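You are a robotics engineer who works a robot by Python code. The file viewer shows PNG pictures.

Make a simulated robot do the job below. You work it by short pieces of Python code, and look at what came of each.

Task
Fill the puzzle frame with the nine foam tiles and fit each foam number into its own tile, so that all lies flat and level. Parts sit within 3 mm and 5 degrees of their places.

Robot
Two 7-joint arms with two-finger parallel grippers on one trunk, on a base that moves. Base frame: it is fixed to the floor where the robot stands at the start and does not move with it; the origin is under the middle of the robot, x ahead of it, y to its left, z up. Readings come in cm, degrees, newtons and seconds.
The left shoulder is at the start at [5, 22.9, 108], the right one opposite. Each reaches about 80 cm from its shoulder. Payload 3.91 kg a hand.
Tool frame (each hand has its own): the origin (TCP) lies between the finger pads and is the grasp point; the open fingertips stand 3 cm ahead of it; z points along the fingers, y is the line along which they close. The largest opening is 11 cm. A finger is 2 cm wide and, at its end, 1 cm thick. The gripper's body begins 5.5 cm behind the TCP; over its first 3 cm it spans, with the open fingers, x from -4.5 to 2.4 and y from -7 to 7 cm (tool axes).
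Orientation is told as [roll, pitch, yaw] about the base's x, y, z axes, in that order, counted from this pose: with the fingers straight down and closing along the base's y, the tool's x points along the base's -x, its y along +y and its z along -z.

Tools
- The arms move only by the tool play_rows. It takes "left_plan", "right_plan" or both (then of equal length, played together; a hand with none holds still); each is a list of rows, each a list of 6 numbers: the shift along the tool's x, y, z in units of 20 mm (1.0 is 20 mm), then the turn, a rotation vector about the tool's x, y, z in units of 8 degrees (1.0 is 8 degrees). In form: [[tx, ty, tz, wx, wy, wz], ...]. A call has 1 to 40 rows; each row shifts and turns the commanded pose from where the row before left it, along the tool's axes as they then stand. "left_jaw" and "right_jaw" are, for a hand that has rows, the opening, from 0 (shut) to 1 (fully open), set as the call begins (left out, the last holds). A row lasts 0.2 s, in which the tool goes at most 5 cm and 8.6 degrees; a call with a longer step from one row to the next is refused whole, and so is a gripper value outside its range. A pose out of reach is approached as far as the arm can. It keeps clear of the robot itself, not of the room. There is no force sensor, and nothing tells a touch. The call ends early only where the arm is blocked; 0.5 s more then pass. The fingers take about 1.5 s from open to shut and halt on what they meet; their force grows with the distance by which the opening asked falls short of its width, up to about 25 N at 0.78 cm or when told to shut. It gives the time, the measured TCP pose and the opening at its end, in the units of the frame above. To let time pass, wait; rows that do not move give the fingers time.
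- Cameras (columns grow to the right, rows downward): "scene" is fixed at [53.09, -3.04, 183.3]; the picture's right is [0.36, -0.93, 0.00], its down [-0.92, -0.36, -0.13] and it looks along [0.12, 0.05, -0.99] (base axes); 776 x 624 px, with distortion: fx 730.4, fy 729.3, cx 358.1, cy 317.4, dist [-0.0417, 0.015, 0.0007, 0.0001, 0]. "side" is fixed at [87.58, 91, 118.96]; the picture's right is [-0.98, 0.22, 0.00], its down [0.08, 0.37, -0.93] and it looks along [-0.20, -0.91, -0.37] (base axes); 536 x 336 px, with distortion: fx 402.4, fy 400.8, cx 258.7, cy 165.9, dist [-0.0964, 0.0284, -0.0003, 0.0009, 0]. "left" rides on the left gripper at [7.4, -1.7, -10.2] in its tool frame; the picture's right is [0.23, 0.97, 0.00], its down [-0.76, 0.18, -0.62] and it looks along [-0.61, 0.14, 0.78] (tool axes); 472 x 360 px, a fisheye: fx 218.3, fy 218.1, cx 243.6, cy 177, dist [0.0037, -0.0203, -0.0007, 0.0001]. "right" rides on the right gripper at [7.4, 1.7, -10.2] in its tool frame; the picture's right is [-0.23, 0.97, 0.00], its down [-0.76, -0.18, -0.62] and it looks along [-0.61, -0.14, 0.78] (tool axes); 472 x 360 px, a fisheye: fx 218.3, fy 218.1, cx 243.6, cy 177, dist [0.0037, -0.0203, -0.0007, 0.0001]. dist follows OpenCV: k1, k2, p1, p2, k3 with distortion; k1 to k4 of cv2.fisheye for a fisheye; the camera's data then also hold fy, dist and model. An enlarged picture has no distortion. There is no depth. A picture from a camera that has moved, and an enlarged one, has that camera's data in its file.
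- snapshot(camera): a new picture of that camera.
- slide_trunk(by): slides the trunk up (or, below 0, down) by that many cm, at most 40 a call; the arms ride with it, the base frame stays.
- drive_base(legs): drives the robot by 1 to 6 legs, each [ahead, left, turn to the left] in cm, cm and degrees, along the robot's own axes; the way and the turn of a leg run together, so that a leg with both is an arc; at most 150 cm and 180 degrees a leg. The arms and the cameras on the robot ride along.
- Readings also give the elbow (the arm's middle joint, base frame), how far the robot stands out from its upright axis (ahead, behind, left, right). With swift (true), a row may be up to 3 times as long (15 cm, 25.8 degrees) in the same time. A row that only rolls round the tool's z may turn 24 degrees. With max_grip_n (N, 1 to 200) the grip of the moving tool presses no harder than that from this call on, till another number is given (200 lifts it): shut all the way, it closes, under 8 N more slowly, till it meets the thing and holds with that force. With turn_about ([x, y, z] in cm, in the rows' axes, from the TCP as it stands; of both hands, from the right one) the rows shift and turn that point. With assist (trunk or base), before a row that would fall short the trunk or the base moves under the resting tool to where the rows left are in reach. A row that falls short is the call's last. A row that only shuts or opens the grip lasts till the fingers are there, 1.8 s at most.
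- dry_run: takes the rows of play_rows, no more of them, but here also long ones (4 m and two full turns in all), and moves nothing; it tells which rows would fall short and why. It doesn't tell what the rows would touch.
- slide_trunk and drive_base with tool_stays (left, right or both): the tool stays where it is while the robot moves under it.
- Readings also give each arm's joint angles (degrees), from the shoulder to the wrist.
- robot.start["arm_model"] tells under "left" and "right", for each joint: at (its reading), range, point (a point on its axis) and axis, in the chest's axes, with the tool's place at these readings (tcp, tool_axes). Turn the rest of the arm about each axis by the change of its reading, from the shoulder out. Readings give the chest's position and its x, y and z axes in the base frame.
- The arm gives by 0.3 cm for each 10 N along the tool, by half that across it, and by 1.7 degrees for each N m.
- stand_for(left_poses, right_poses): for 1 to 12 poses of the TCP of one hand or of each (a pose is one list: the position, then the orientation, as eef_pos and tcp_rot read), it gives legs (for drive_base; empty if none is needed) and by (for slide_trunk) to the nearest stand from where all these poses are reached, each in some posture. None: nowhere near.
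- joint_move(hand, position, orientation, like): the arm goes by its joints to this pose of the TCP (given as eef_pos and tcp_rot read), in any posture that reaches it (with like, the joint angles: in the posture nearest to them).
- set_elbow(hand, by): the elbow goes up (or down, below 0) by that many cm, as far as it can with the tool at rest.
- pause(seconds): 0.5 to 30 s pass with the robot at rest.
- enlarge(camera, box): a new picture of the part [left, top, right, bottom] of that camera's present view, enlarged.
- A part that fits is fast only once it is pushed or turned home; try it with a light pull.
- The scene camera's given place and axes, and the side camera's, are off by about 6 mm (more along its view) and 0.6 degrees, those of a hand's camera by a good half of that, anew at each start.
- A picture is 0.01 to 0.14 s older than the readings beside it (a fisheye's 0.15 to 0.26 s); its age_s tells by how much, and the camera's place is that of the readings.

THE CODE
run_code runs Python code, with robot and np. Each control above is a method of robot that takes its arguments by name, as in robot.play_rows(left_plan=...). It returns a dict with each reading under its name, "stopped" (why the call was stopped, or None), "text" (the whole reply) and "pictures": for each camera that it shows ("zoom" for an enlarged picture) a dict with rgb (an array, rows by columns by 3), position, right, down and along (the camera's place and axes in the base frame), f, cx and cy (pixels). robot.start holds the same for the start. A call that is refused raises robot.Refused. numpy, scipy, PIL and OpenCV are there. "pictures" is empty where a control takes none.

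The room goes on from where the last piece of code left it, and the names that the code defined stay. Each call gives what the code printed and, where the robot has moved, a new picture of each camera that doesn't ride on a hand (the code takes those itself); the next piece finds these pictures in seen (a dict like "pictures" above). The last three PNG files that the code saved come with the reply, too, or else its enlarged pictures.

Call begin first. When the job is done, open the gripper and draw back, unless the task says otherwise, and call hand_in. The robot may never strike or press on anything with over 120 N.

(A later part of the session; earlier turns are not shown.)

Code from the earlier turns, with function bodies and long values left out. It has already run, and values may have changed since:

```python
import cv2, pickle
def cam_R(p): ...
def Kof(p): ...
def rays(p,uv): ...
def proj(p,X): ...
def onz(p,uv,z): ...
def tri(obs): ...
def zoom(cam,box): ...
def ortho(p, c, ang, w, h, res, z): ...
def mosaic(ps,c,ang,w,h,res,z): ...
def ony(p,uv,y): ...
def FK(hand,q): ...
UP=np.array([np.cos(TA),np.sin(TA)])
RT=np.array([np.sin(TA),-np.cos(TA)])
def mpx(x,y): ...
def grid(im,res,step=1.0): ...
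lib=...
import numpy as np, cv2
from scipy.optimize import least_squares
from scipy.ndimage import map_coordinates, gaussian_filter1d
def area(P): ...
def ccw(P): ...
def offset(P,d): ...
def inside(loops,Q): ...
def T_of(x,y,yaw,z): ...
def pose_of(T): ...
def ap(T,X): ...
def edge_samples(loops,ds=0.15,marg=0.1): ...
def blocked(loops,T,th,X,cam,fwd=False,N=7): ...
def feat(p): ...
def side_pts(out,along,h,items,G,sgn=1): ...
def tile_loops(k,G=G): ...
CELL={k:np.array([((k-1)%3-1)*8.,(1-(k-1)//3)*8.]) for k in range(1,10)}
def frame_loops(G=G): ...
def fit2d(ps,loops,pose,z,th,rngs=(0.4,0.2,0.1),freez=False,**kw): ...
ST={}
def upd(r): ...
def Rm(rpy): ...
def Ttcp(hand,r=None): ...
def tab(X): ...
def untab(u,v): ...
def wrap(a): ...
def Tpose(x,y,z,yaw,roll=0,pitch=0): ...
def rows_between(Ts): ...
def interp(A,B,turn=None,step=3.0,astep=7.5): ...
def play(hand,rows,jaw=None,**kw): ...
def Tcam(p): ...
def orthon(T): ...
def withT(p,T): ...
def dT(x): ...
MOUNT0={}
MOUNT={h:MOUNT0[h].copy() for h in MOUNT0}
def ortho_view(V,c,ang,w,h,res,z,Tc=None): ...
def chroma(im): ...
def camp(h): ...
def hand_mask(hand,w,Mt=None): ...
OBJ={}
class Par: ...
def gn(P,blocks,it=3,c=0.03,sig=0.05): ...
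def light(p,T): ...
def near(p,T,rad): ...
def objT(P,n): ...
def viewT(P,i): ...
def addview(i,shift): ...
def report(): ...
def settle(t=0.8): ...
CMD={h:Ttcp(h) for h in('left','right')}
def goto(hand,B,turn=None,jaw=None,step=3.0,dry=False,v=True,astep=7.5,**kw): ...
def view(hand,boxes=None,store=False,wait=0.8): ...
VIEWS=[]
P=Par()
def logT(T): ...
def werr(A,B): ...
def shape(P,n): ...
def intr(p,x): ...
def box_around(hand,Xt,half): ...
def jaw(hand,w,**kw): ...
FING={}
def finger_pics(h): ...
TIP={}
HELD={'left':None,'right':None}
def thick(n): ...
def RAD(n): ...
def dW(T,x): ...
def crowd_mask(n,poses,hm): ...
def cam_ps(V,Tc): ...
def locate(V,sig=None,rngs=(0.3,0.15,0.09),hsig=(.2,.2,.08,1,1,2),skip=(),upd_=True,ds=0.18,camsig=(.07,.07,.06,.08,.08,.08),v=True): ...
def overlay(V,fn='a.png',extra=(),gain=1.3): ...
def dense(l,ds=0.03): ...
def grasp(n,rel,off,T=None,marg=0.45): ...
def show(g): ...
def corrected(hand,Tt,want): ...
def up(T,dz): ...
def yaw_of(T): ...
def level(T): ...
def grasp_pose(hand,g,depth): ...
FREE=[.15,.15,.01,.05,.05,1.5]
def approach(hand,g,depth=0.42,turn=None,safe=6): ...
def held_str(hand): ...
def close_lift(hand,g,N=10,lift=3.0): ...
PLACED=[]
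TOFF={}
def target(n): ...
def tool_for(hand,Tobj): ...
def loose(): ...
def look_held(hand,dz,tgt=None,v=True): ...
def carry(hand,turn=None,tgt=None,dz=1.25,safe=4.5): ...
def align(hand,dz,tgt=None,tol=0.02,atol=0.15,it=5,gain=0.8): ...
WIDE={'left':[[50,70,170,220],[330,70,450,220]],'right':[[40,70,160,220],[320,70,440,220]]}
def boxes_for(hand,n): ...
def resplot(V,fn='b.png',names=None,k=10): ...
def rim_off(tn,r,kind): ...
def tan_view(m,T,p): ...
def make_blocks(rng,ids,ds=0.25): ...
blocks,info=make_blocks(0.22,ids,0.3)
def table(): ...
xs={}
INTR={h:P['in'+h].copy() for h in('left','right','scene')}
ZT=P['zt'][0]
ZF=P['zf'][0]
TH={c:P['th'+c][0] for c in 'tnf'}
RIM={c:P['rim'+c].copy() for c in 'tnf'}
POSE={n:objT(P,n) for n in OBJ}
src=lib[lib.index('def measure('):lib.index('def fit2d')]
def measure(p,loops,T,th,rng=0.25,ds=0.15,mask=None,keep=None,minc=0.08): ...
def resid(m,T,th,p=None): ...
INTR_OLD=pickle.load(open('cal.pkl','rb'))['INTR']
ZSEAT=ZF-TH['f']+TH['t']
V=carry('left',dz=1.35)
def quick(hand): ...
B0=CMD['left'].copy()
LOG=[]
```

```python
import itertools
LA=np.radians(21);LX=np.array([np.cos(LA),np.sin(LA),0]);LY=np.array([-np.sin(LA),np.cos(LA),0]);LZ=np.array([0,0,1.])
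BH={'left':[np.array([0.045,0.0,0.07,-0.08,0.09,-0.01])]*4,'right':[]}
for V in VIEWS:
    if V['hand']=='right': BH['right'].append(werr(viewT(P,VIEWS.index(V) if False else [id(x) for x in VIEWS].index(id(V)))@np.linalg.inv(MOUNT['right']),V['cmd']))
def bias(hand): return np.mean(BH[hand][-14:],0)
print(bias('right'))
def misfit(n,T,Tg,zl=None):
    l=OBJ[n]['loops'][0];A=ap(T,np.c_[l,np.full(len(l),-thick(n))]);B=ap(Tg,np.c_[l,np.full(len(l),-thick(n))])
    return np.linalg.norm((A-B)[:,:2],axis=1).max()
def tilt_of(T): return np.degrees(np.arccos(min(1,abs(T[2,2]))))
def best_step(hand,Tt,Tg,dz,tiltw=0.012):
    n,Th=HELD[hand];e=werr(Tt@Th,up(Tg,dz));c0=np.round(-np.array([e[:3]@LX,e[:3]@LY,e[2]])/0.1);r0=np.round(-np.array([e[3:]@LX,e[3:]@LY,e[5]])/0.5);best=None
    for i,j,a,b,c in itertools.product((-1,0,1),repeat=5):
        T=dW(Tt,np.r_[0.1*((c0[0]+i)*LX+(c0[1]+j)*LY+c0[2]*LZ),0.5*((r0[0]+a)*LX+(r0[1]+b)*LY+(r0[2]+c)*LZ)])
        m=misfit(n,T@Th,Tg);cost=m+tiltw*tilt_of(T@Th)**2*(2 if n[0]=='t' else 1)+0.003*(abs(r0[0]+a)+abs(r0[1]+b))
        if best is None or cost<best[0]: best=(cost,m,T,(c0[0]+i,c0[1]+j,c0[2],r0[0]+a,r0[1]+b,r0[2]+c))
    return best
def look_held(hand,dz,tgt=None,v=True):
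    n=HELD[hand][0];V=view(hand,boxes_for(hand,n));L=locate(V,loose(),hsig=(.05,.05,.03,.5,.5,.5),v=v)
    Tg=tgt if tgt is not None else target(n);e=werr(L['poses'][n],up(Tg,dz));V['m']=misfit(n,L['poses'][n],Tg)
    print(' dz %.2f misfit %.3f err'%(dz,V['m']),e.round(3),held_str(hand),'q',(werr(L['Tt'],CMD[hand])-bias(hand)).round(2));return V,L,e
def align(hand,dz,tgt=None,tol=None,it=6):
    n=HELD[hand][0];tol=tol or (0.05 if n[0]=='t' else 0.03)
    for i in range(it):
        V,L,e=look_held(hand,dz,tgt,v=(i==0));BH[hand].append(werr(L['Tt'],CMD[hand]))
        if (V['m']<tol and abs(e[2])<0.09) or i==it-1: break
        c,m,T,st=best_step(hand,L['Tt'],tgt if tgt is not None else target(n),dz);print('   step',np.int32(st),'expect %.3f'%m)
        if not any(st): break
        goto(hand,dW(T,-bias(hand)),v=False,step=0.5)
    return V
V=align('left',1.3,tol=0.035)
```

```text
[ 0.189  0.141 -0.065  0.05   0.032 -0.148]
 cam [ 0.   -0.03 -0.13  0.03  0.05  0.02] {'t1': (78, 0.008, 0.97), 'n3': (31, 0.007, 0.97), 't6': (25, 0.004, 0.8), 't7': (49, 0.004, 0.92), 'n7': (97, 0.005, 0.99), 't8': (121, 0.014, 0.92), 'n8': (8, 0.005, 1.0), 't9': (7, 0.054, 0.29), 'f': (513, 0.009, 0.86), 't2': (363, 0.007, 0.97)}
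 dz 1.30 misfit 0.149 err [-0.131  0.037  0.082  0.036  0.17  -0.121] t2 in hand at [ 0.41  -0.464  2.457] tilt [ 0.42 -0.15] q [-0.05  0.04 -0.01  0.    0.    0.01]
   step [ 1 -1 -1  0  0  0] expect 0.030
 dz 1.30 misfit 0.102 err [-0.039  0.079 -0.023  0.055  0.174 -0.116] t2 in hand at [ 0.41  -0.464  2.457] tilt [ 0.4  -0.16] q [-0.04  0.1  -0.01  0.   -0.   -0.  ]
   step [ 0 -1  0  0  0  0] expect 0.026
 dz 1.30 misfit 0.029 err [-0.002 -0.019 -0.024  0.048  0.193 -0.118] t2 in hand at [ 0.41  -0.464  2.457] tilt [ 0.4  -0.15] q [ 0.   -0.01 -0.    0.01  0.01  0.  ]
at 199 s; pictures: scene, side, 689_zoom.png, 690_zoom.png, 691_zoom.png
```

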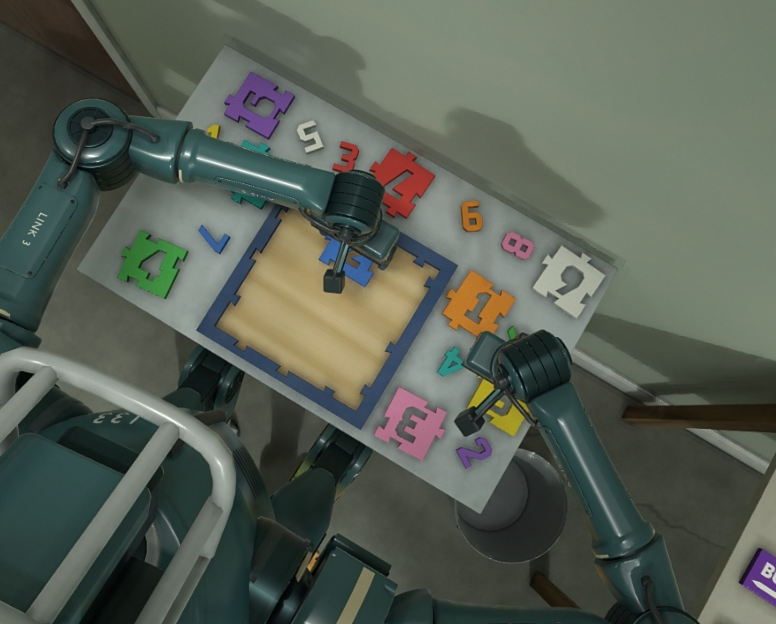

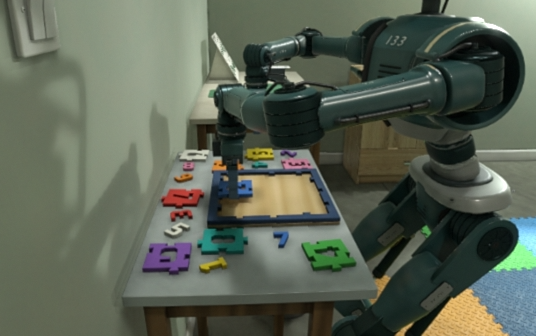

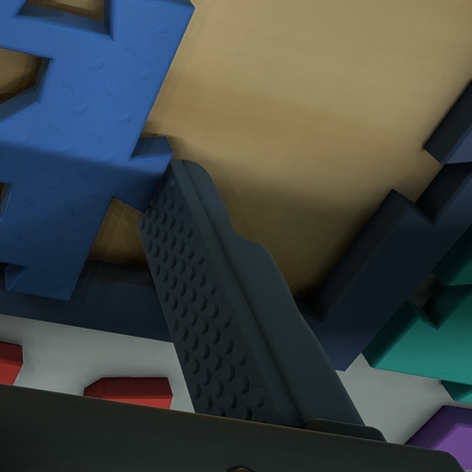

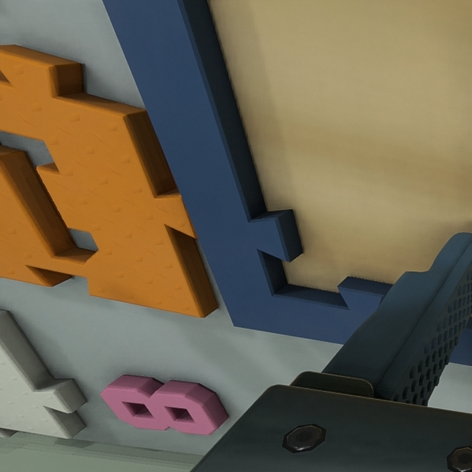

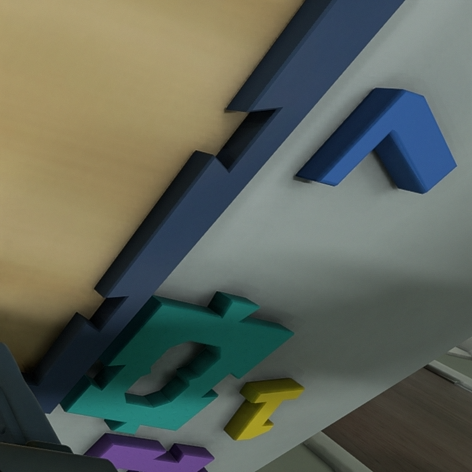

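```python
def lower(hand,d,dz,tgt=None):
    goto(hand,up(CMD[hand],-d),step=0.1,v=False);return look_held(hand,dz,tgt,v=False)
V,L,e=lower('left',0.5,0.8)
if abs(e[2])<0.12 and abs(e[3:5]).max()<1:
    V,L,e=lower('left',0.6,0.2)
overlay(V)
```

```text
dz 0.80 misfit 0.032 err [ 0.013 -0.019  0.028  0.098  0.182 -0.121] t2 in hand at [ 0.411 -0.464  2.456] tilt [ 0.4  -0.21] q [ 0.02 -0.    0.05 -0.    0.01 -0.01]
 dz 0.20 misfit 0.043 err [ 0.038 -0.012 -0.012  0.076  0.418 -0.118] t2 in hand at [ 0.405 -0.461  2.465] tilt [ 0.19 -0.14] q [ 0.04  0.    0.02  0.    0.03 -0.01]
at 203 s; pictures: scene, side, a.png
```

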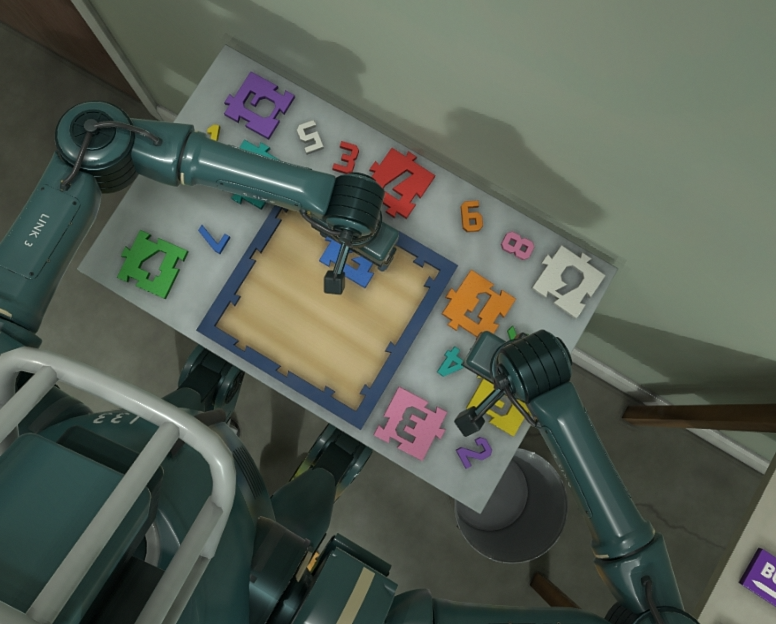

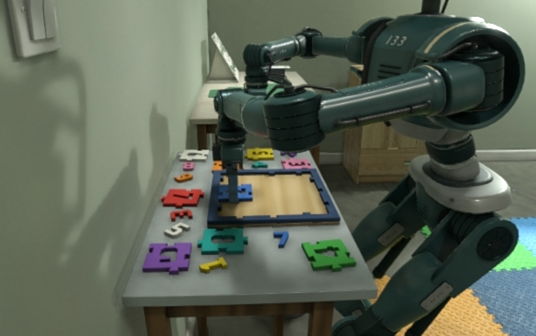

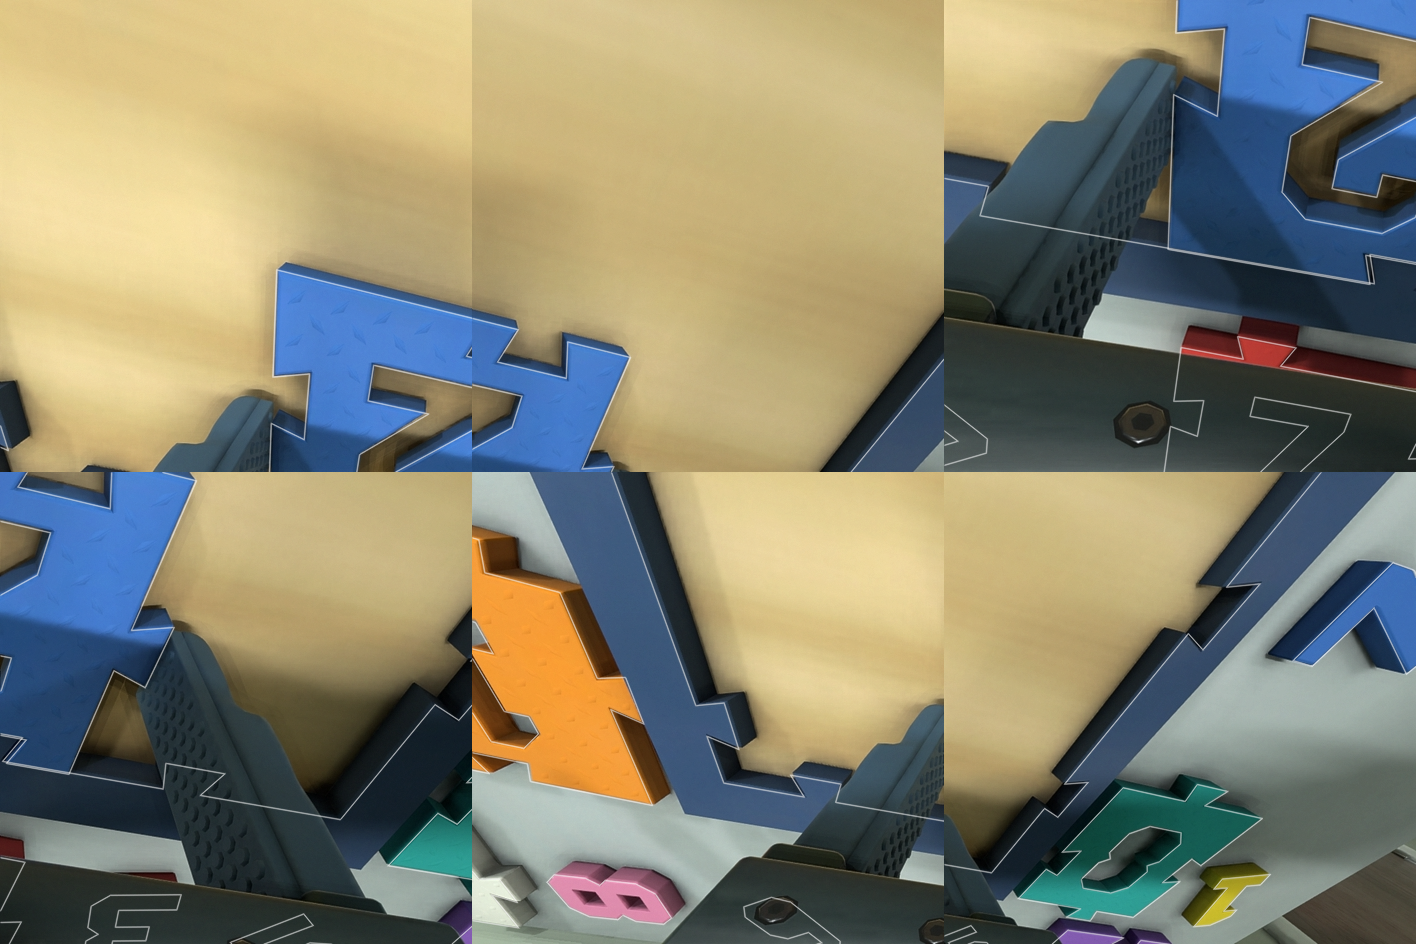

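```python
def release(hand,extra=0.7,lift=2.0,seat=True):
    n,Th=HELD[hand];w=ST[hand+'_width'];T=V['L']['poses'][n]
    jaw(hand,w+extra);settle(0.5);HELD[hand]=None
    POSE[n]=T_of(*pose_of(T)[:3],ZSEAT if seat else ZT)
    if seat and n not in PLACED: PLACED.append(n)
    goto(hand,up(CMD[hand],lift),step=0.5,v=False)
    return check(hand,n,seat)
def check(hand,n,seat=True):
    V=view(hand,boxes_for(hand,n));s=loose();s[n]=[.15,.15,.3,3,3,2];L=locate(V,s)
    print(n,'lies at',werr(POSE[n],target(n)).round(3) if seat else pose_of(POSE[n]));return V
V,L,e=lower('left',0.1,0.1)
V=release('left');overlay(V)
```

```text
dz 0.10 misfit 0.096 err [ 0.031 -0.087  0.004  0.055  0.214 -0.064] t2 in hand at [ 0.405 -0.461  2.467] tilt [ 0.38 -0.15] q [ 0.03 -0.07  0.04  0.    0.01  0.01]
 cam [-0.07 -0.02 -0.04 -0.07  0.04  0.05] {'t1': (102, 0.008, 0.98), 'n1': (21, 0.004, 0.95), 't2': (410, 0.006, 0.98), 'n3': (53, 0.017, 0.98), 't6': (42, 0.004, 0.88), 't7': (71, 0.005, 0.99), 'n7': (109, 0.007, 0.99), 't8': (150, 0.012, 0.94), 'n8': (29, 0.004, 1.0), 't9': (10, 0.065, 0.1), 'f': (536, 0.008, 0.88)}
t2 lies at [ 0.024 -0.085  0.031  0.027 -0.205 -0.017]
at 208 s; pictures: scene, side, a.png
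```

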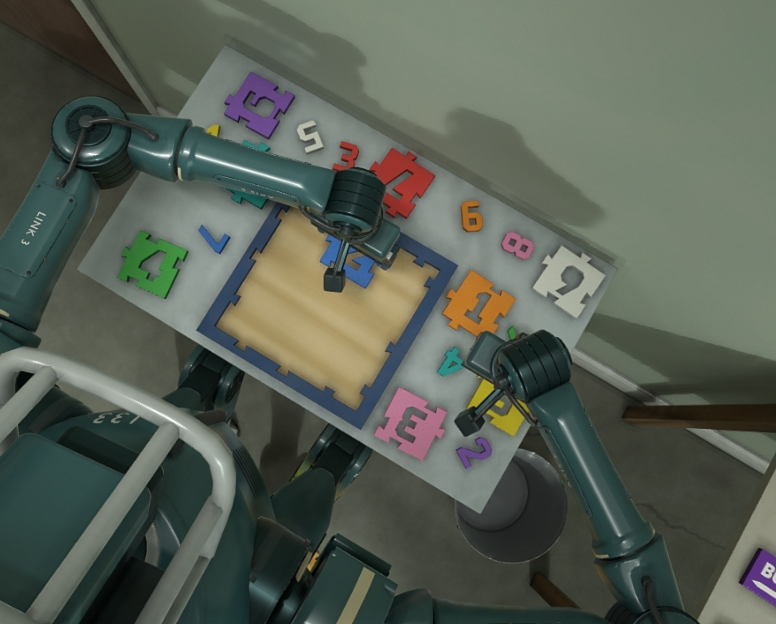

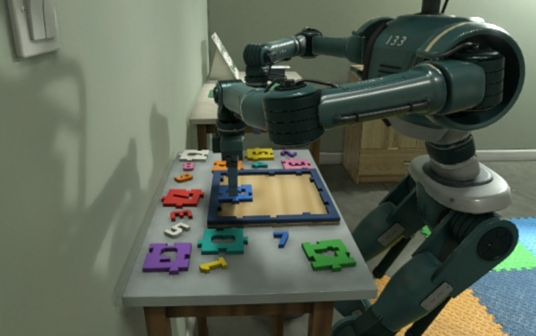

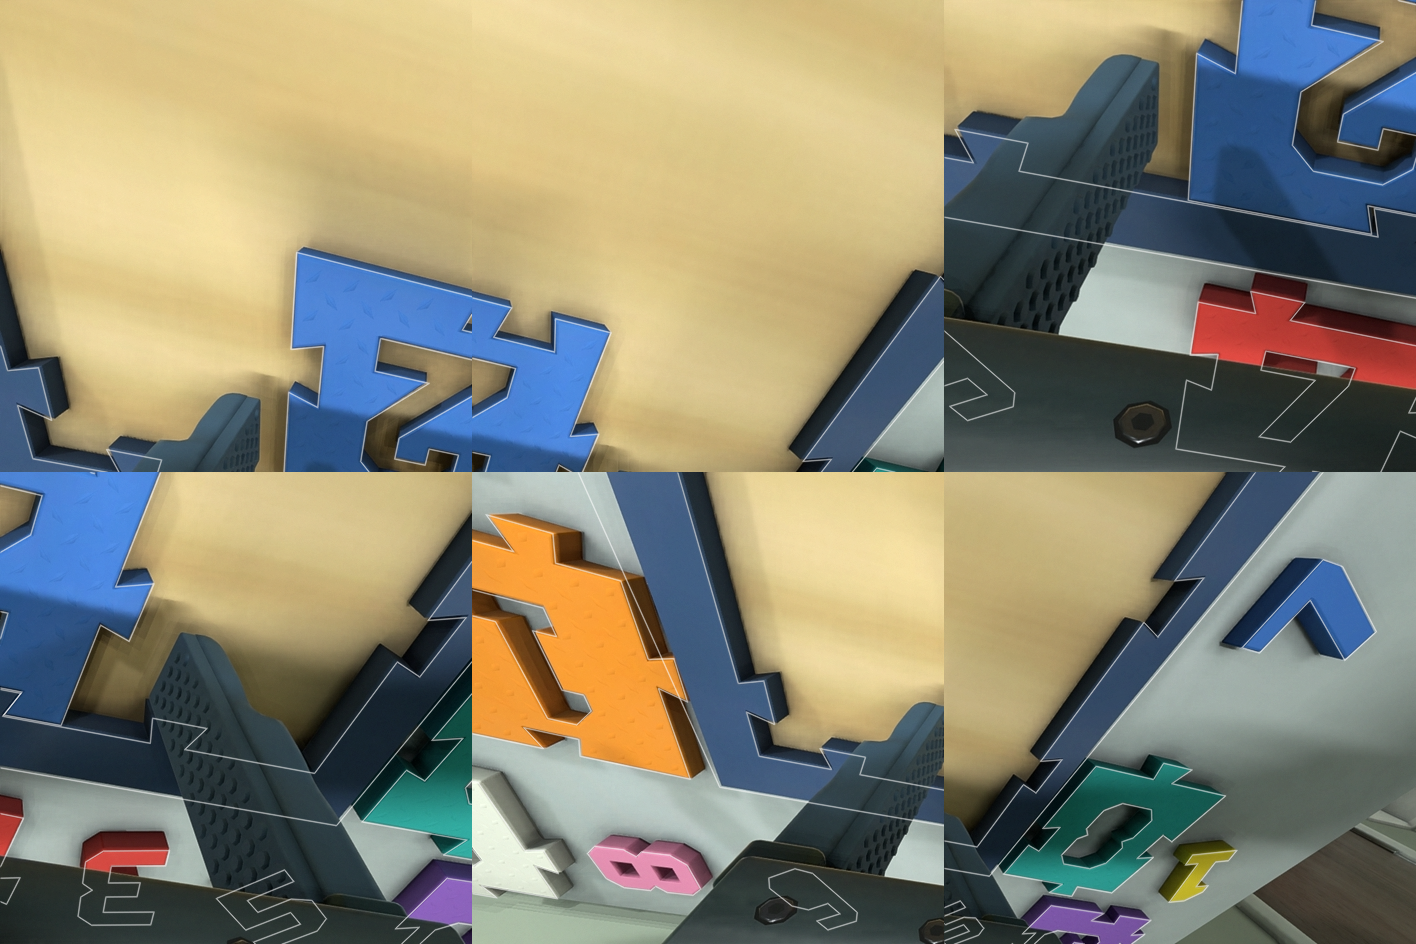

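```python
def quick(hand):
    settle(0.6);ps=[zoom(hand,b) for b in [[180,40,330,200]]+WIDE[hand]]
    V=dict(hand=hand,ps=ps,w=ST[hand+'_width']);return locate(V,rngs=(0.2,0.09),upd_=False,v=False,ds=0.3)['Tt']
def lat(e): return np.r_[e[:3]@LX,e[:3]@LY,e[2],e[3:]@LX,e[3:]@LY,e[5]]
B0=CMD['left'].copy()
for i,dz in enumerate([0,0,0,0,0.1,0.2,0.3,0.4,0.5,0.4,0.3,0.2,0.1,0,0.5,0,0.5,0]):
    goto('left',up(B0,dz),v=False,step=0.1 if i<16 else 1);Tt=quick('left')
    print(dz,'err',lat(werr(Tt,CMD['left'])).round(3),'read',lat(werr(Ttcp('left'),Tt))[:3].round(2),ST['left_joint angles'],ST['chest position'])
```

```text
0 err [ 0.033 -0.06   0.105 -0.037  0.114  0.017] read [-0.02 -0.07 -0.01] [81.5, 12.6, -92.0, 87.1, -97.5, 85.8, -105.6] [30.26, 13.76, 108.64]
0 err [ 0.037 -0.059  0.107 -0.038  0.111  0.019] read [-0.02 -0.07 -0.02] [81.5, 12.7, -92.0, 87.1, -97.5, 85.8, -105.6] [30.26, 13.76, 108.64]
0 err [ 0.04  -0.058  0.106 -0.035  0.111  0.024] read [-0.02 -0.08 -0.02] [81.5, 12.7, -92.0, 87.1, -97.5, 85.8, -105.6] [30.26, 13.76, 108.64]
0 err [ 0.038 -0.059  0.106 -0.034  0.112  0.021] read [-0.02 -0.07 -0.02] [81.5, 12.7, -92.0, 87.1, -97.5, 85.8, -105.6] [30.26, 13.76, 108.64]
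0.1 err [ 0.039 -0.057  0.112 -0.042  0.102  0.024] read [-0.15 -0.12  0.09] [81.6, 12.7, -91.9, 87.1, -97.4, 85.9, -105.6] [30.26, 13.76, 108.64]
0.2 err [ 0.149 -0.056  0.013 -0.038  0.111  0.032] read [-0.15 -0.16  0.08] [81.6, 12.7, -91.9, 87.0, -97.4, 85.9, -105.8] [30.26, 13.76, 108.64]
0.3 err [ 0.153 -0.054  0.018 -0.048  0.108  0.02 ] read [-0.14 -0.04  0.15] [81.7, 12.7, -91.9, 87.0, -97.3, 86.0, -105.8] [30.26, 13.76, 108.64]
0.4 err [ 0.161 -0.054  0.02  -0.04   0.119  0.025] read [-0.13 -0.1   0.02] [81.8, 12.7, -91.8, 87.0, -97.2, 86.0, -105.8] [30.26, 13.76, 108.64]
0.5 err [ 0.064 -0.057  0.022 -0.04   0.116  0.02 ] read [-0.12 -0.    0.06] [81.9, 12.7, -91.7, 87.2, -97.1, 86.1, -105.6] [30.26, 13.76, 108.64]
0.4 err [ 0.06  -0.057  0.118 -0.038  0.124  0.015] read [-0.12 -0.    0.06] [81.9, 12.7, -91.7, 87.2, -97.1, 86.1, -105.6] [30.26, 13.76, 108.64]
0.3 err [ 0.063 -0.059  0.073 -0.036  0.134  0.019] read [ 0.01 -0.05  0.02] [81.7, 12.7, -91.8, 87.1, -97.3, 86.0, -105.6] [30.26, 13.76, 108.64]
0.2 err [ 0.053  0.038  0.031 -0.034  0.125  0.014] read [-0.08  0.02 -0.  ] [81.6, 12.9, -91.9, 87.3, -97.4, 85.9, -105.6] [30.26, 13.76, 108.64]
0.1 err [ 0.067  0.04   0.032 -0.03   0.138  0.022] read [-0.17  0.01  0.01] [81.5, 12.8, -92.0, 87.3, -97.5, 85.8, -105.6] [30.26, 13.76, 108.64]
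0 err [ 0.062  0.036  0.029 -0.022  0.141  0.022] read [-0.1   0.07  0.14] [81.4, 12.8, -92.1, 87.2, -97.5, 85.7, -105.6] [30.26, 13.76, 108.64]
0.5 err [ 0.067 -0.048  0.044 -0.034  0.103  0.033] read [-0.01 -0.11 -0.01] [81.9, 12.7, -91.7, 87.3, -97.1, 86.2, -105.6] [30.26, 13.76, 108.64]
0 err [ 0.07  -0.047 -0.016 -0.023  0.126  0.024] read [-0.14 -0.15 -0.02] [81.4, 12.7, -92.1, 87.0, -97.6, 85.7, -105.7] [30.26, 13.76, 108.64]
0.5 err [ 0.075  0.054 -0.008 -0.038  0.118  0.028] read [-0.09 -0.21  0.04] [81.9, 12.9, -91.8, 87.5, -97.2, 86.1, -105.6] [30.26, 13.76, 108.64]
0 err [ 0.144  0.061  0.061 -0.039  0.126  0.006] read [-0.12 -0.1  -0.04] [81.5, 12.9, -92.0, 87.2, -97.5, 85.7, -105.8] [30.26, 13.76, 108.64]
at 228 s; pictures: scene, side, 816_zoom.png, 817_zoom.png, 818_zoom.png
```

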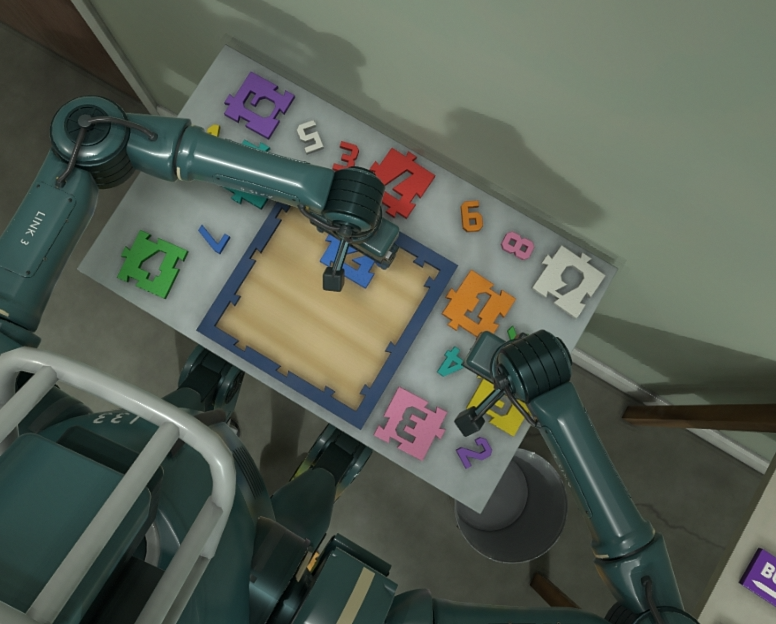

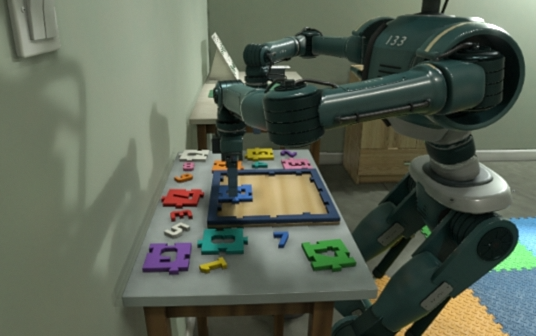

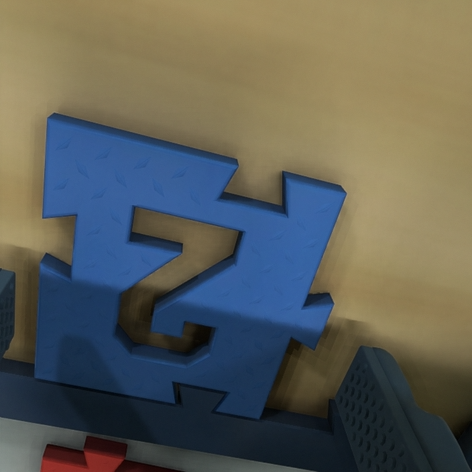

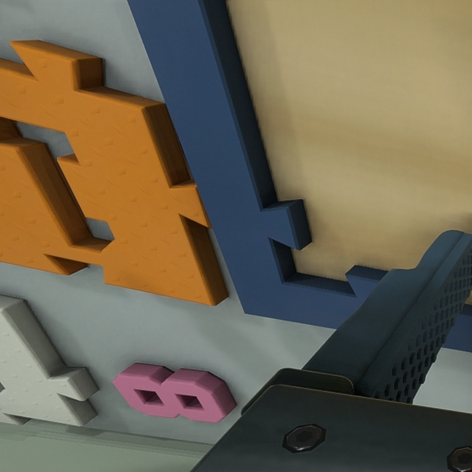

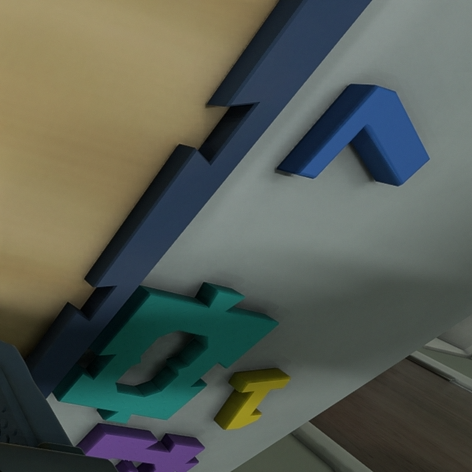

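```python
B0=dW(B0,np.r_[-0.035*LX-0.04*LY-0.03*LZ,0,0,0])
for i,dz in enumerate([0.1,0.3,0,0.4,0.1,0.5,0.2,0,0.3,0.1,0.4,0]):
    goto('left',up(B0,dz),v=False,step=1);Tt=quick('left')
    print(dz,'err',lat(werr(Tt,CMD['left'])).round(3),'read',lat(werr(Ttcp('left'),Tt))[:3].round(2))
T0_=Tt
for by in(0.3,0.3,-0.3,-0.3,0.6,-0.6):
    r=upd(robot.slide_trunk(by=by));Tt=quick('left')
    print('trunk',by,'moved',lat(werr(Tt,T0_)).round(3),ST['left_joint angles'],ST['chest position'],ST['trunk travel left (down, up)'])
```

```text
0.1 err [ 0.187  0.1   -0.004 -0.042  0.116  0.017] read [-0.12 -0.1  -0.04]
0.3 err [ 0.023  0.012  0.068 -0.029  0.123  0.018] read [-0.04 -0.06  0.  ]
0 err [ 0.042  0.032  0.054 -0.041  0.118  0.007] read [-0.12  0.    0.13]
0.4 err [ 0.063  0.029  0.03  -0.045  0.095  0.039] read [-0.11  0.15 -0.01]
0.1 err [ 0.045  0.021  0.076 -0.03   0.115  0.015] read [ 0.03 -0.05  0.11]
0.5 err [ 0.051 -0.082  0.079 -0.034  0.129  0.025] read [-0.03  0.04 -0.02]
0.2 err [ 0.049  0.017  0.076 -0.021  0.118  0.037] read [-0.15 -0.05  0.03]
0 err [ 0.047  0.023  0.075 -0.042  0.132  0.007] read [-0.1  -0.2   0.05]
0.3 err [ 0.149  0.02   0.079 -0.038  0.121  0.026] read [-0.09  0.    0.12]
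0.1 err [ 0.147  0.022  0.076 -0.036  0.118  0.022] read [-0.19 -0.06 -0.03]
0.4 err [ 0.054  0.014  0.08  -0.025  0.139  0.024] read [-0.1  -0.04  0.12]
0 err [ 0.045  0.014  0.08  -0.022  0.138  0.019] read [-0.09 -0.08  0.06]
trunk 0.3 moved [-0.003 -0.011  0.3   -0.005 -0.007  0.002] [81.5, 12.7, -92.0, 87.2, -97.4, 85.8, -105.6] [30.49, 13.85, 108.87] [-30.9, 19.4]
trunk 0.3 moved [-0.004 -0.01   0.6   -0.017 -0.009 -0.001] [81.5, 12.7, -92.0, 87.2, -97.5, 85.8, -105.6] [30.41, 13.79, 109.16] [-31.2, 19.1]
trunk -0.3 moved [-0.005 -0.02   0.27  -0.     0.    -0.001] [81.2, 12.6, -92.2, 87.0, -97.7, 85.5, -105.6] [30.41, 13.79, 109.16] [-30.9, 19.4]
trunk -0.3 moved [-0.002 -0.011 -0.028 -0.013 -0.01   0.004] [81.1, 12.6, -92.1, 87.0, -97.9, 85.6, -105.7] [30.34, 13.82, 108.82] [-30.6, 19.7]
trunk 0.6 moved [-0.007 -0.024  0.597 -0.013 -0.006  0.002] [81.3, 12.6, -91.9, 87.1, -97.7, 85.8, -105.6] [30.41, 13.66, 109.3] [-31.2, 19.1]
trunk -0.6 moved [-0.008 -0.029  0.008 -0.009 -0.002 -0.005] [81.0, 12.6, -91.8, 87.0, -97.9, 85.8, -105.7] [30.53, 13.72, 108.67] [-30.6, 19.7]
at 250 s; pictures: scene, side, 907_zoom.png, 908_zoom.png, 909_zoom.png
```

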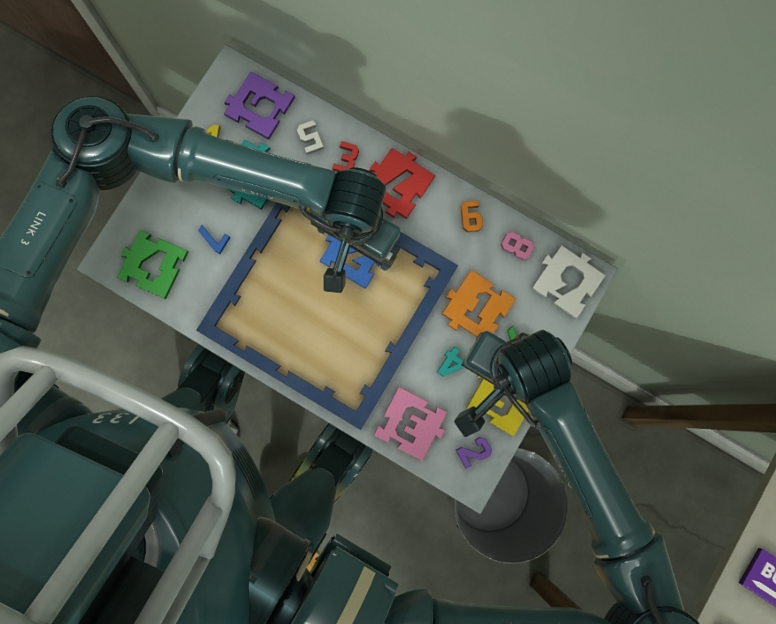

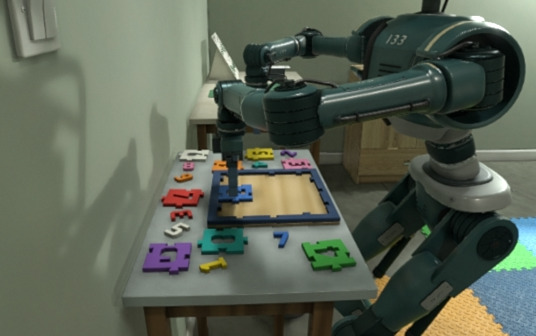

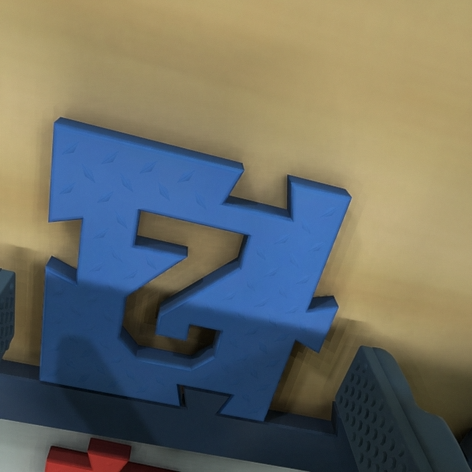

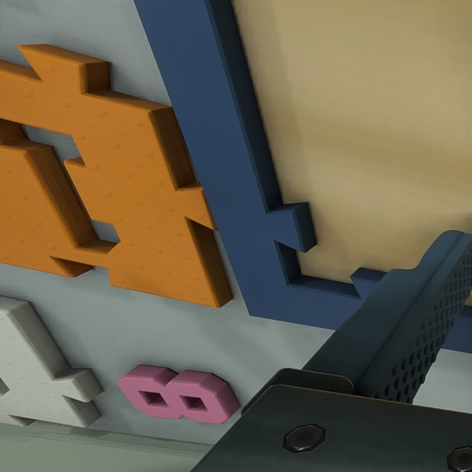

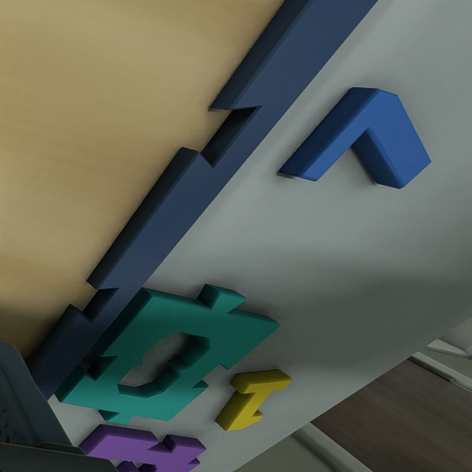

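```python
def trunk(by):
    r=upd(robot.slide_trunk(by=float(by)))
    for h in CMD: CMD[h]=up(CMD[h],by)
ZSEAT=77.90
def flat(T,z): return T_of(*pose_of(T)[:3],z)
POSE['t2']=flat(POSE['t2'],ZSEAT)
def nominal(n): return flat(POSE['f']@dT(np.r_[CELL[int(n[1])],0,0,0,0]),ZSEAT)
def target(n):
    k=int(n[1])
    if n[0]=='n': return flat(POSE['t%d'%k]@dT(np.r_[P['ho%d'%k],0,0,0,TOFF.get(n,0)]),ZSEAT)
    T=nominal(n);ds=[]
    for m in PLACED:
        if m[0]=='t' and m!=n and abs(np.linalg.norm(CELL[int(m[1])]-CELL[k])-8)<0.1:
            mid=np.r_[(CELL[k]-CELL[int(m[1])])/2,0][None];ds.append((ap(POSE[m],mid)-ap(nominal(m),mid))[0,:2])
    if ds:
        d=np.array([[x@UP,x@RT] for x in ds]+[[0,0]]);d=(d.max(0)+d.min(0))/2;T[:2,3]+=d[0]*UP+d[1]*RT
    return T
def approach(hand,g,depth=0.45,turn=None,safe=6):
    n=g['n'];W=grasp_pose(hand,g,depth);fr={n:FREE,**{m:s for m,s in loose().items() if m!=n}}
    if CMD[hand][2,3]<W[2,3]+safe-0.5: goto(hand,up(CMD[hand],W[2,3]+safe-CMD[hand][2,3]),v=False)
    d=goto(hand,up(W,safe),turn,dry=True)
    if 'every row' not in d: raise RuntimeError(d)
    goto(hand,up(W,safe),turn,jaw=min(1,(g['w']+2*g['marg'])/11),max_grip_n=10)
    goto(hand,dW(up(W,1.7),-bias(hand)),step=1.5,v=False)
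    V=view(hand,boxes_for(hand,n));L=locate(V,fr,v=False);W=grasp_pose(hand,g,depth);e=werr(L['Tt'],up(W,1.7));print(' hover err',e.round(2),'w',V['w'],L['q'].get(n));BH[hand].append(werr(L['Tt'],CMD[hand]))
    if abs(e[:2]).max()>0.25 or abs(e[2])>0.3: raise RuntimeError('hover off')
    goto(hand,dW(W,-bias(hand)),step=0.5,v=False)
    for i in range(4):
        V=view(hand,boxes_for(hand,n));L=locate(V,fr,v=False);W=grasp_pose(hand,g,depth);e=werr(L['Tt'],W);print(' grip err',e.round(2),L['q'].get(n));BH[hand].append(werr(L['Tt'],CMD[hand]))
        if abs(e[:2]).max()<0.1 and abs(e[2])<0.2 and abs(e[3:]).max()<0.45 or i==3: break
        goto(hand,dW(W,-(bias(hand)+BH[hand][-1])/2),v=False)
    if abs(e[2])>0.03: trunk(-e[2])
    return V
def close_lift(hand,g,N=10,lift=3.0):
    n=g['n'];w=jaw(hand,0,max_grip_n=N);settle(0.8);print(' closed',w,ST[hand+'_width'],'expected',round(g['w'],2))
    V=view(hand,boxes_for(hand,n),wait=0);L=locate(V,{**loose(),n:[.15,.15,.03,.3,.3,1.5]},v=False)
    HELD[hand]=(n,np.linalg.inv(L['Tt'])@POSE[n]);print(' ',held_str(hand),L['q'].get(n))
    if n in PLACED: PLACED.remove(n)
    if lift>0.5: goto(hand,up(CMD[hand],lift),step=0.75,v=False)
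    else: trunk(lift)
    V=view(hand,boxes_for(hand,n));L=locate(V,loose(),hsig=(.1,.1,.05,1,1,1),v=False);print(' ',held_str(hand),'w',V['w'],L['q'].get(n))
    return V
def release(hand,V,extra=0.7,lift=2.0,seat=True,back=0.):
    n,Th=HELD[hand];w=ST[hand+'_width'];T=V['L']['poses'][n]
    jaw(hand,w+extra);settle(0.5);HELD[hand]=None
    POSE[n]=flat(T,ZSEAT if seat else ZT)
    if seat and n not in PLACED: PLACED.append(n)
    if back: trunk(back)
    goto(hand,up(CMD[hand],lift-back),step=0.5,v=False)
    return check(hand,n,seat)
def check(hand,n,seat=True):
    V=view(hand,boxes_for(hand,n));s=loose();s[n]=[.15,.15,.3,3,3,2];L=locate(V,s)
    e=werr(POSE[n],nominal(n) if n[0]=='t' else target(n));print(n,'lies at',e.round(3) if seat else pose_of(POSE[n]));V['e']=e
    if seat and abs(e[2])<0.08 and abs(e[3:5]).max()<1 or not seat:
        POSE[n]=flat(POSE[n],ZSEAT if seat else ZT);s[n]=[.1,.1,.005,.03,.03,1];locate(V,s,rngs=(0.12,),v=False)
        if seat: print('  flat fit',werr(POSE[n],nominal(n) if n[0]=='t' else target(n)).round(3))
    return V
g=grasp('t2',0,0.4);V=approach('left',g,safe=2.5);V=close_lift('left',g,lift=0.3)
V=align('left',0.3,tol=0.035)
```

```text
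left [74.56, 5.87, 82.98] [0.2, 0.2, -9.8] w 9.7 err [-0.01 -0.03  0.08] q [81.7, 12.7, -91.6, 87.5, -97.8, 86.3, -105.3]
 hover err [-0.02  0.03  0.02  0.11  0.15 -0.04] w 9.7 (402, 0.006, 0.98)
 grip err [ 0.01  0.04  0.04  0.11  0.15 -0.08] (400, 0.006, 0.98)
 closed 8.79 8.79 expected 8.83
  t2 in hand at [ 0.406 -0.46   2.481] tilt [0.37 0.07] (363, 0.005, 0.98)
  t2 in hand at [ 0.414 -0.463  2.473] tilt [0.42 0.09] w 8.79 (361, 0.005, 0.98)
 cam [-0.11  0.03 -0.04  0.06  0.08 -0.03] {'t1': (59, 0.007, 0.95), 'n3': (5, 0.028, 0.6), 't6': (28, 0.004, 0.79), 't7': (36, 0.002, 0.97), 'n7': (37, 0.005, 0.97), 't8': (102, 0.013, 0.82), 'n8': (7, 0.002, 1.0), 't9': (5, 0.053, 0.2), 'f': (478, 0.011, 0.82), 't2': (363, 0.005, 0.98)}
 dz 0.30 misfit 0.055 err [ 0.017 -0.048  0.073 -0.042 -0.265 -0.018] t2 in hand at [ 0.414 -0.463  2.472] tilt [0.42 0.08] q [ 0.01  0.04  0.07  0.09  0.12 -0.02]
   step [ 0  1 -1 -1  0  0] expect 0.018
 dz 0.30 misfit 0.048 err [-0.018  0.056 -0.032 -0.495 -0.419 -0.006] t2 in hand at [ 0.412 -0.463  2.475] tilt [0.4  0.08] q [-0.01  0.03 -0.    0.01  0.01  0.01]
   step [ 0 -1  0  2  0  0] expect 0.012
 dz 0.30 misfit 0.051 err [-0.015  0.04  -0.03   0.439 -0.064 -0.01 ] t2 in hand at [ 0.412 -0.463  2.475] tilt [0.4  0.07] q [-0.02  0.04  0.01 -0.   -0.   -0.01]
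   step [ 0  0  0 -1  0  0] expect 0.020
 dz 0.30 misfit 0.056 err [-0.014  0.054 -0.033 -0.02  -0.233  0.006] t2 in hand at [ 0.412 -0.463  2.475] tilt [0.41 0.07] q [-0.01  0.03 -0.    0.01  0.01  0.02]
   step [ 0 -1  0  1  0  0] expect 0.019
 dz 0.30 misfit 0.062 err [ 0.017  0.051  0.019  0.426 -0.057 -0.009] t2 in hand at [ 0.413 -0.463  2.474] tilt [0.41 0.08] q [ 0.    0.07  0.05 -0.01  0.   -0.02]
   step [ 0  0  0 -1  1  0] expect 0.020
 dz 0.30 misfit 0.067 err [ 0.029  0.066  0.02  -0.215  0.238 -0.007] t2 in hand at [ 0.413 -0.463  2.475] tilt [0.41 0.08] q [ 0.02  0.04 -0.01  0.    0.01  0.  ]
at 266 s; pictures: scene, side, 991_zoom.png, 992_zoom.png, 993_zoom.png
```

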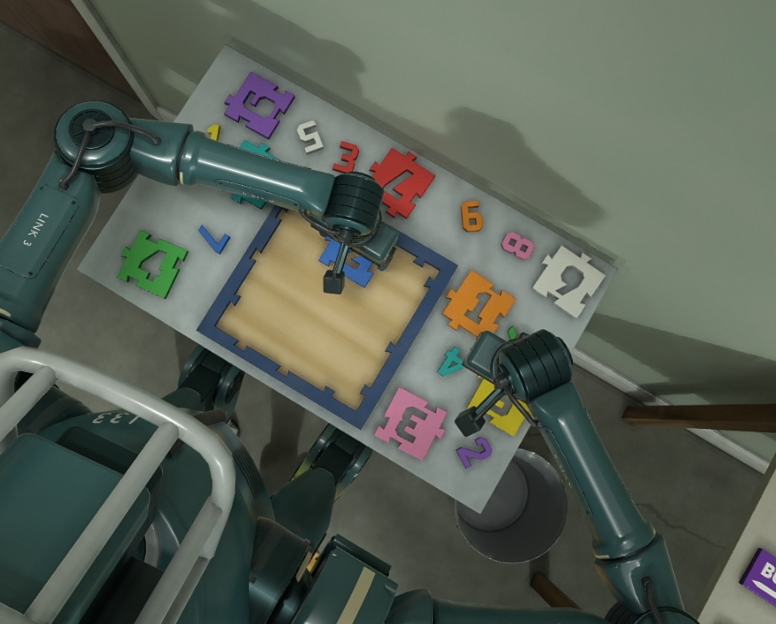

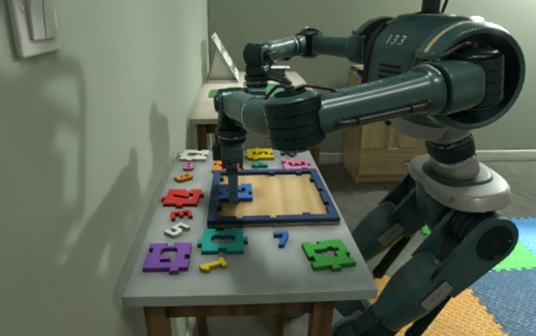

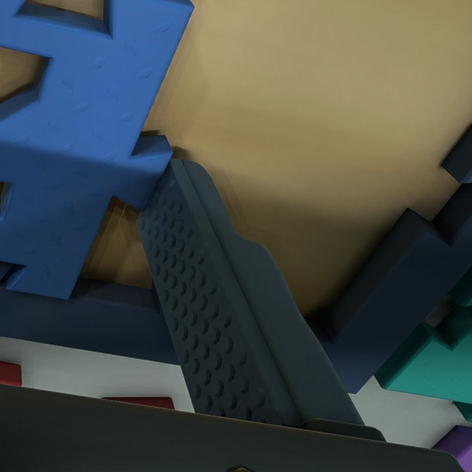

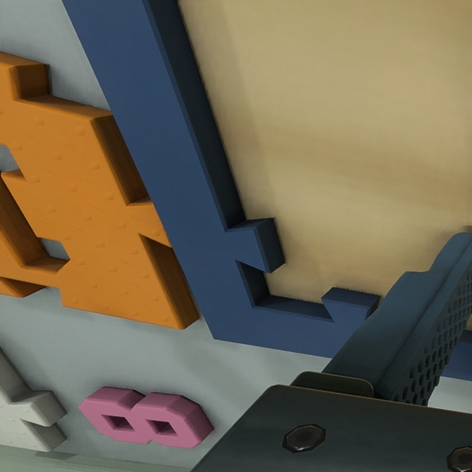

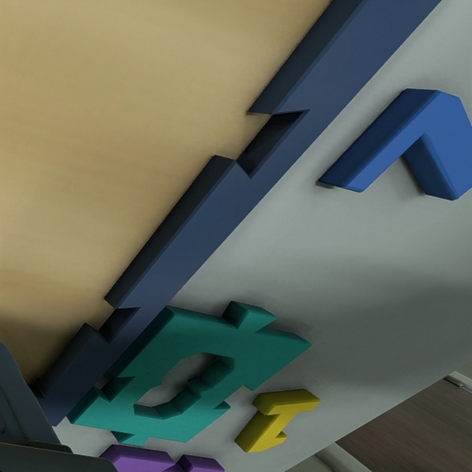

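```python
trunk(1.3)
T0_=quick('left');Tp=T0_
for leg in([0,-0.05,0],[0,0.03,0],[0.03,0,0],[-0.05,0,0],[0.02,-0.02,0],[0,0.1,0],[0,-0.1,0]):
    try: r=upd(robot.drive_base(legs=[leg]))
    except robot.Refused as e: print(leg,'refused',e);continue
    Tt=quick('left');e=werr(Tt,Tp);Tp=Tt
    print(leg,'moved ahead %.3f left %.3f'%(e[:2]@UP,-e[:2]@RT),e[2:].round(3),ST['left_joint angles'],ST['time_s'])
```

```text
[0, -0.05, 0] moved ahead 0.006 left 0.008 [ 0.004  0.003 -0.008  0.011] [79.7, 12.7, -93.3, 86.2, -99.1, 83.8, -106.2] 268.4
[0, 0.03, 0] moved ahead -0.001 left -0.005 [ 0.001 -0.001  0.004 -0.004] [79.7, 12.7, -93.3, 86.2, -99.1, 83.8, -106.2] 269.5
[0.03, 0, 0] moved ahead 0.001 left 0.002 [-0.     0.001 -0.001  0.003] [79.7, 12.7, -93.3, 86.2, -99.1, 83.8, -106.2] 270.6
[-0.05, 0, 0] moved ahead -0.001 left -0.000 [ 0.001 -0.001  0.003 -0.002] [79.7, 12.7, -93.3, 86.2, -99.1, 83.9, -106.2] 271.7
[0.02, -0.02, 0] moved ahead -0.001 left -0.000 [-0.001  0.001 -0.004  0.001] [79.7, 12.7, -93.3, 86.2, -99.1, 83.8, -106.2] 272.8
[0, 0.1, 0] moved ahead -0.001 left 0.103 [ 0.001  0.003 -0.007  0.007] [79.7, 12.7, -93.3, 86.2, -99.1, 83.9, -106.2] 274.1
[0, -0.1, 0] moved ahead 0.002 left -0.104 [-0.001 -0.013  0.015 -0.017] [79.7, 12.7, -93.3, 86.2, -99.1, 83.8, -106.2] 275.4
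at 275 s; pictures: scene, side, 1032_zoom.png, 1033_zoom.png, 1034_zoom.png
```

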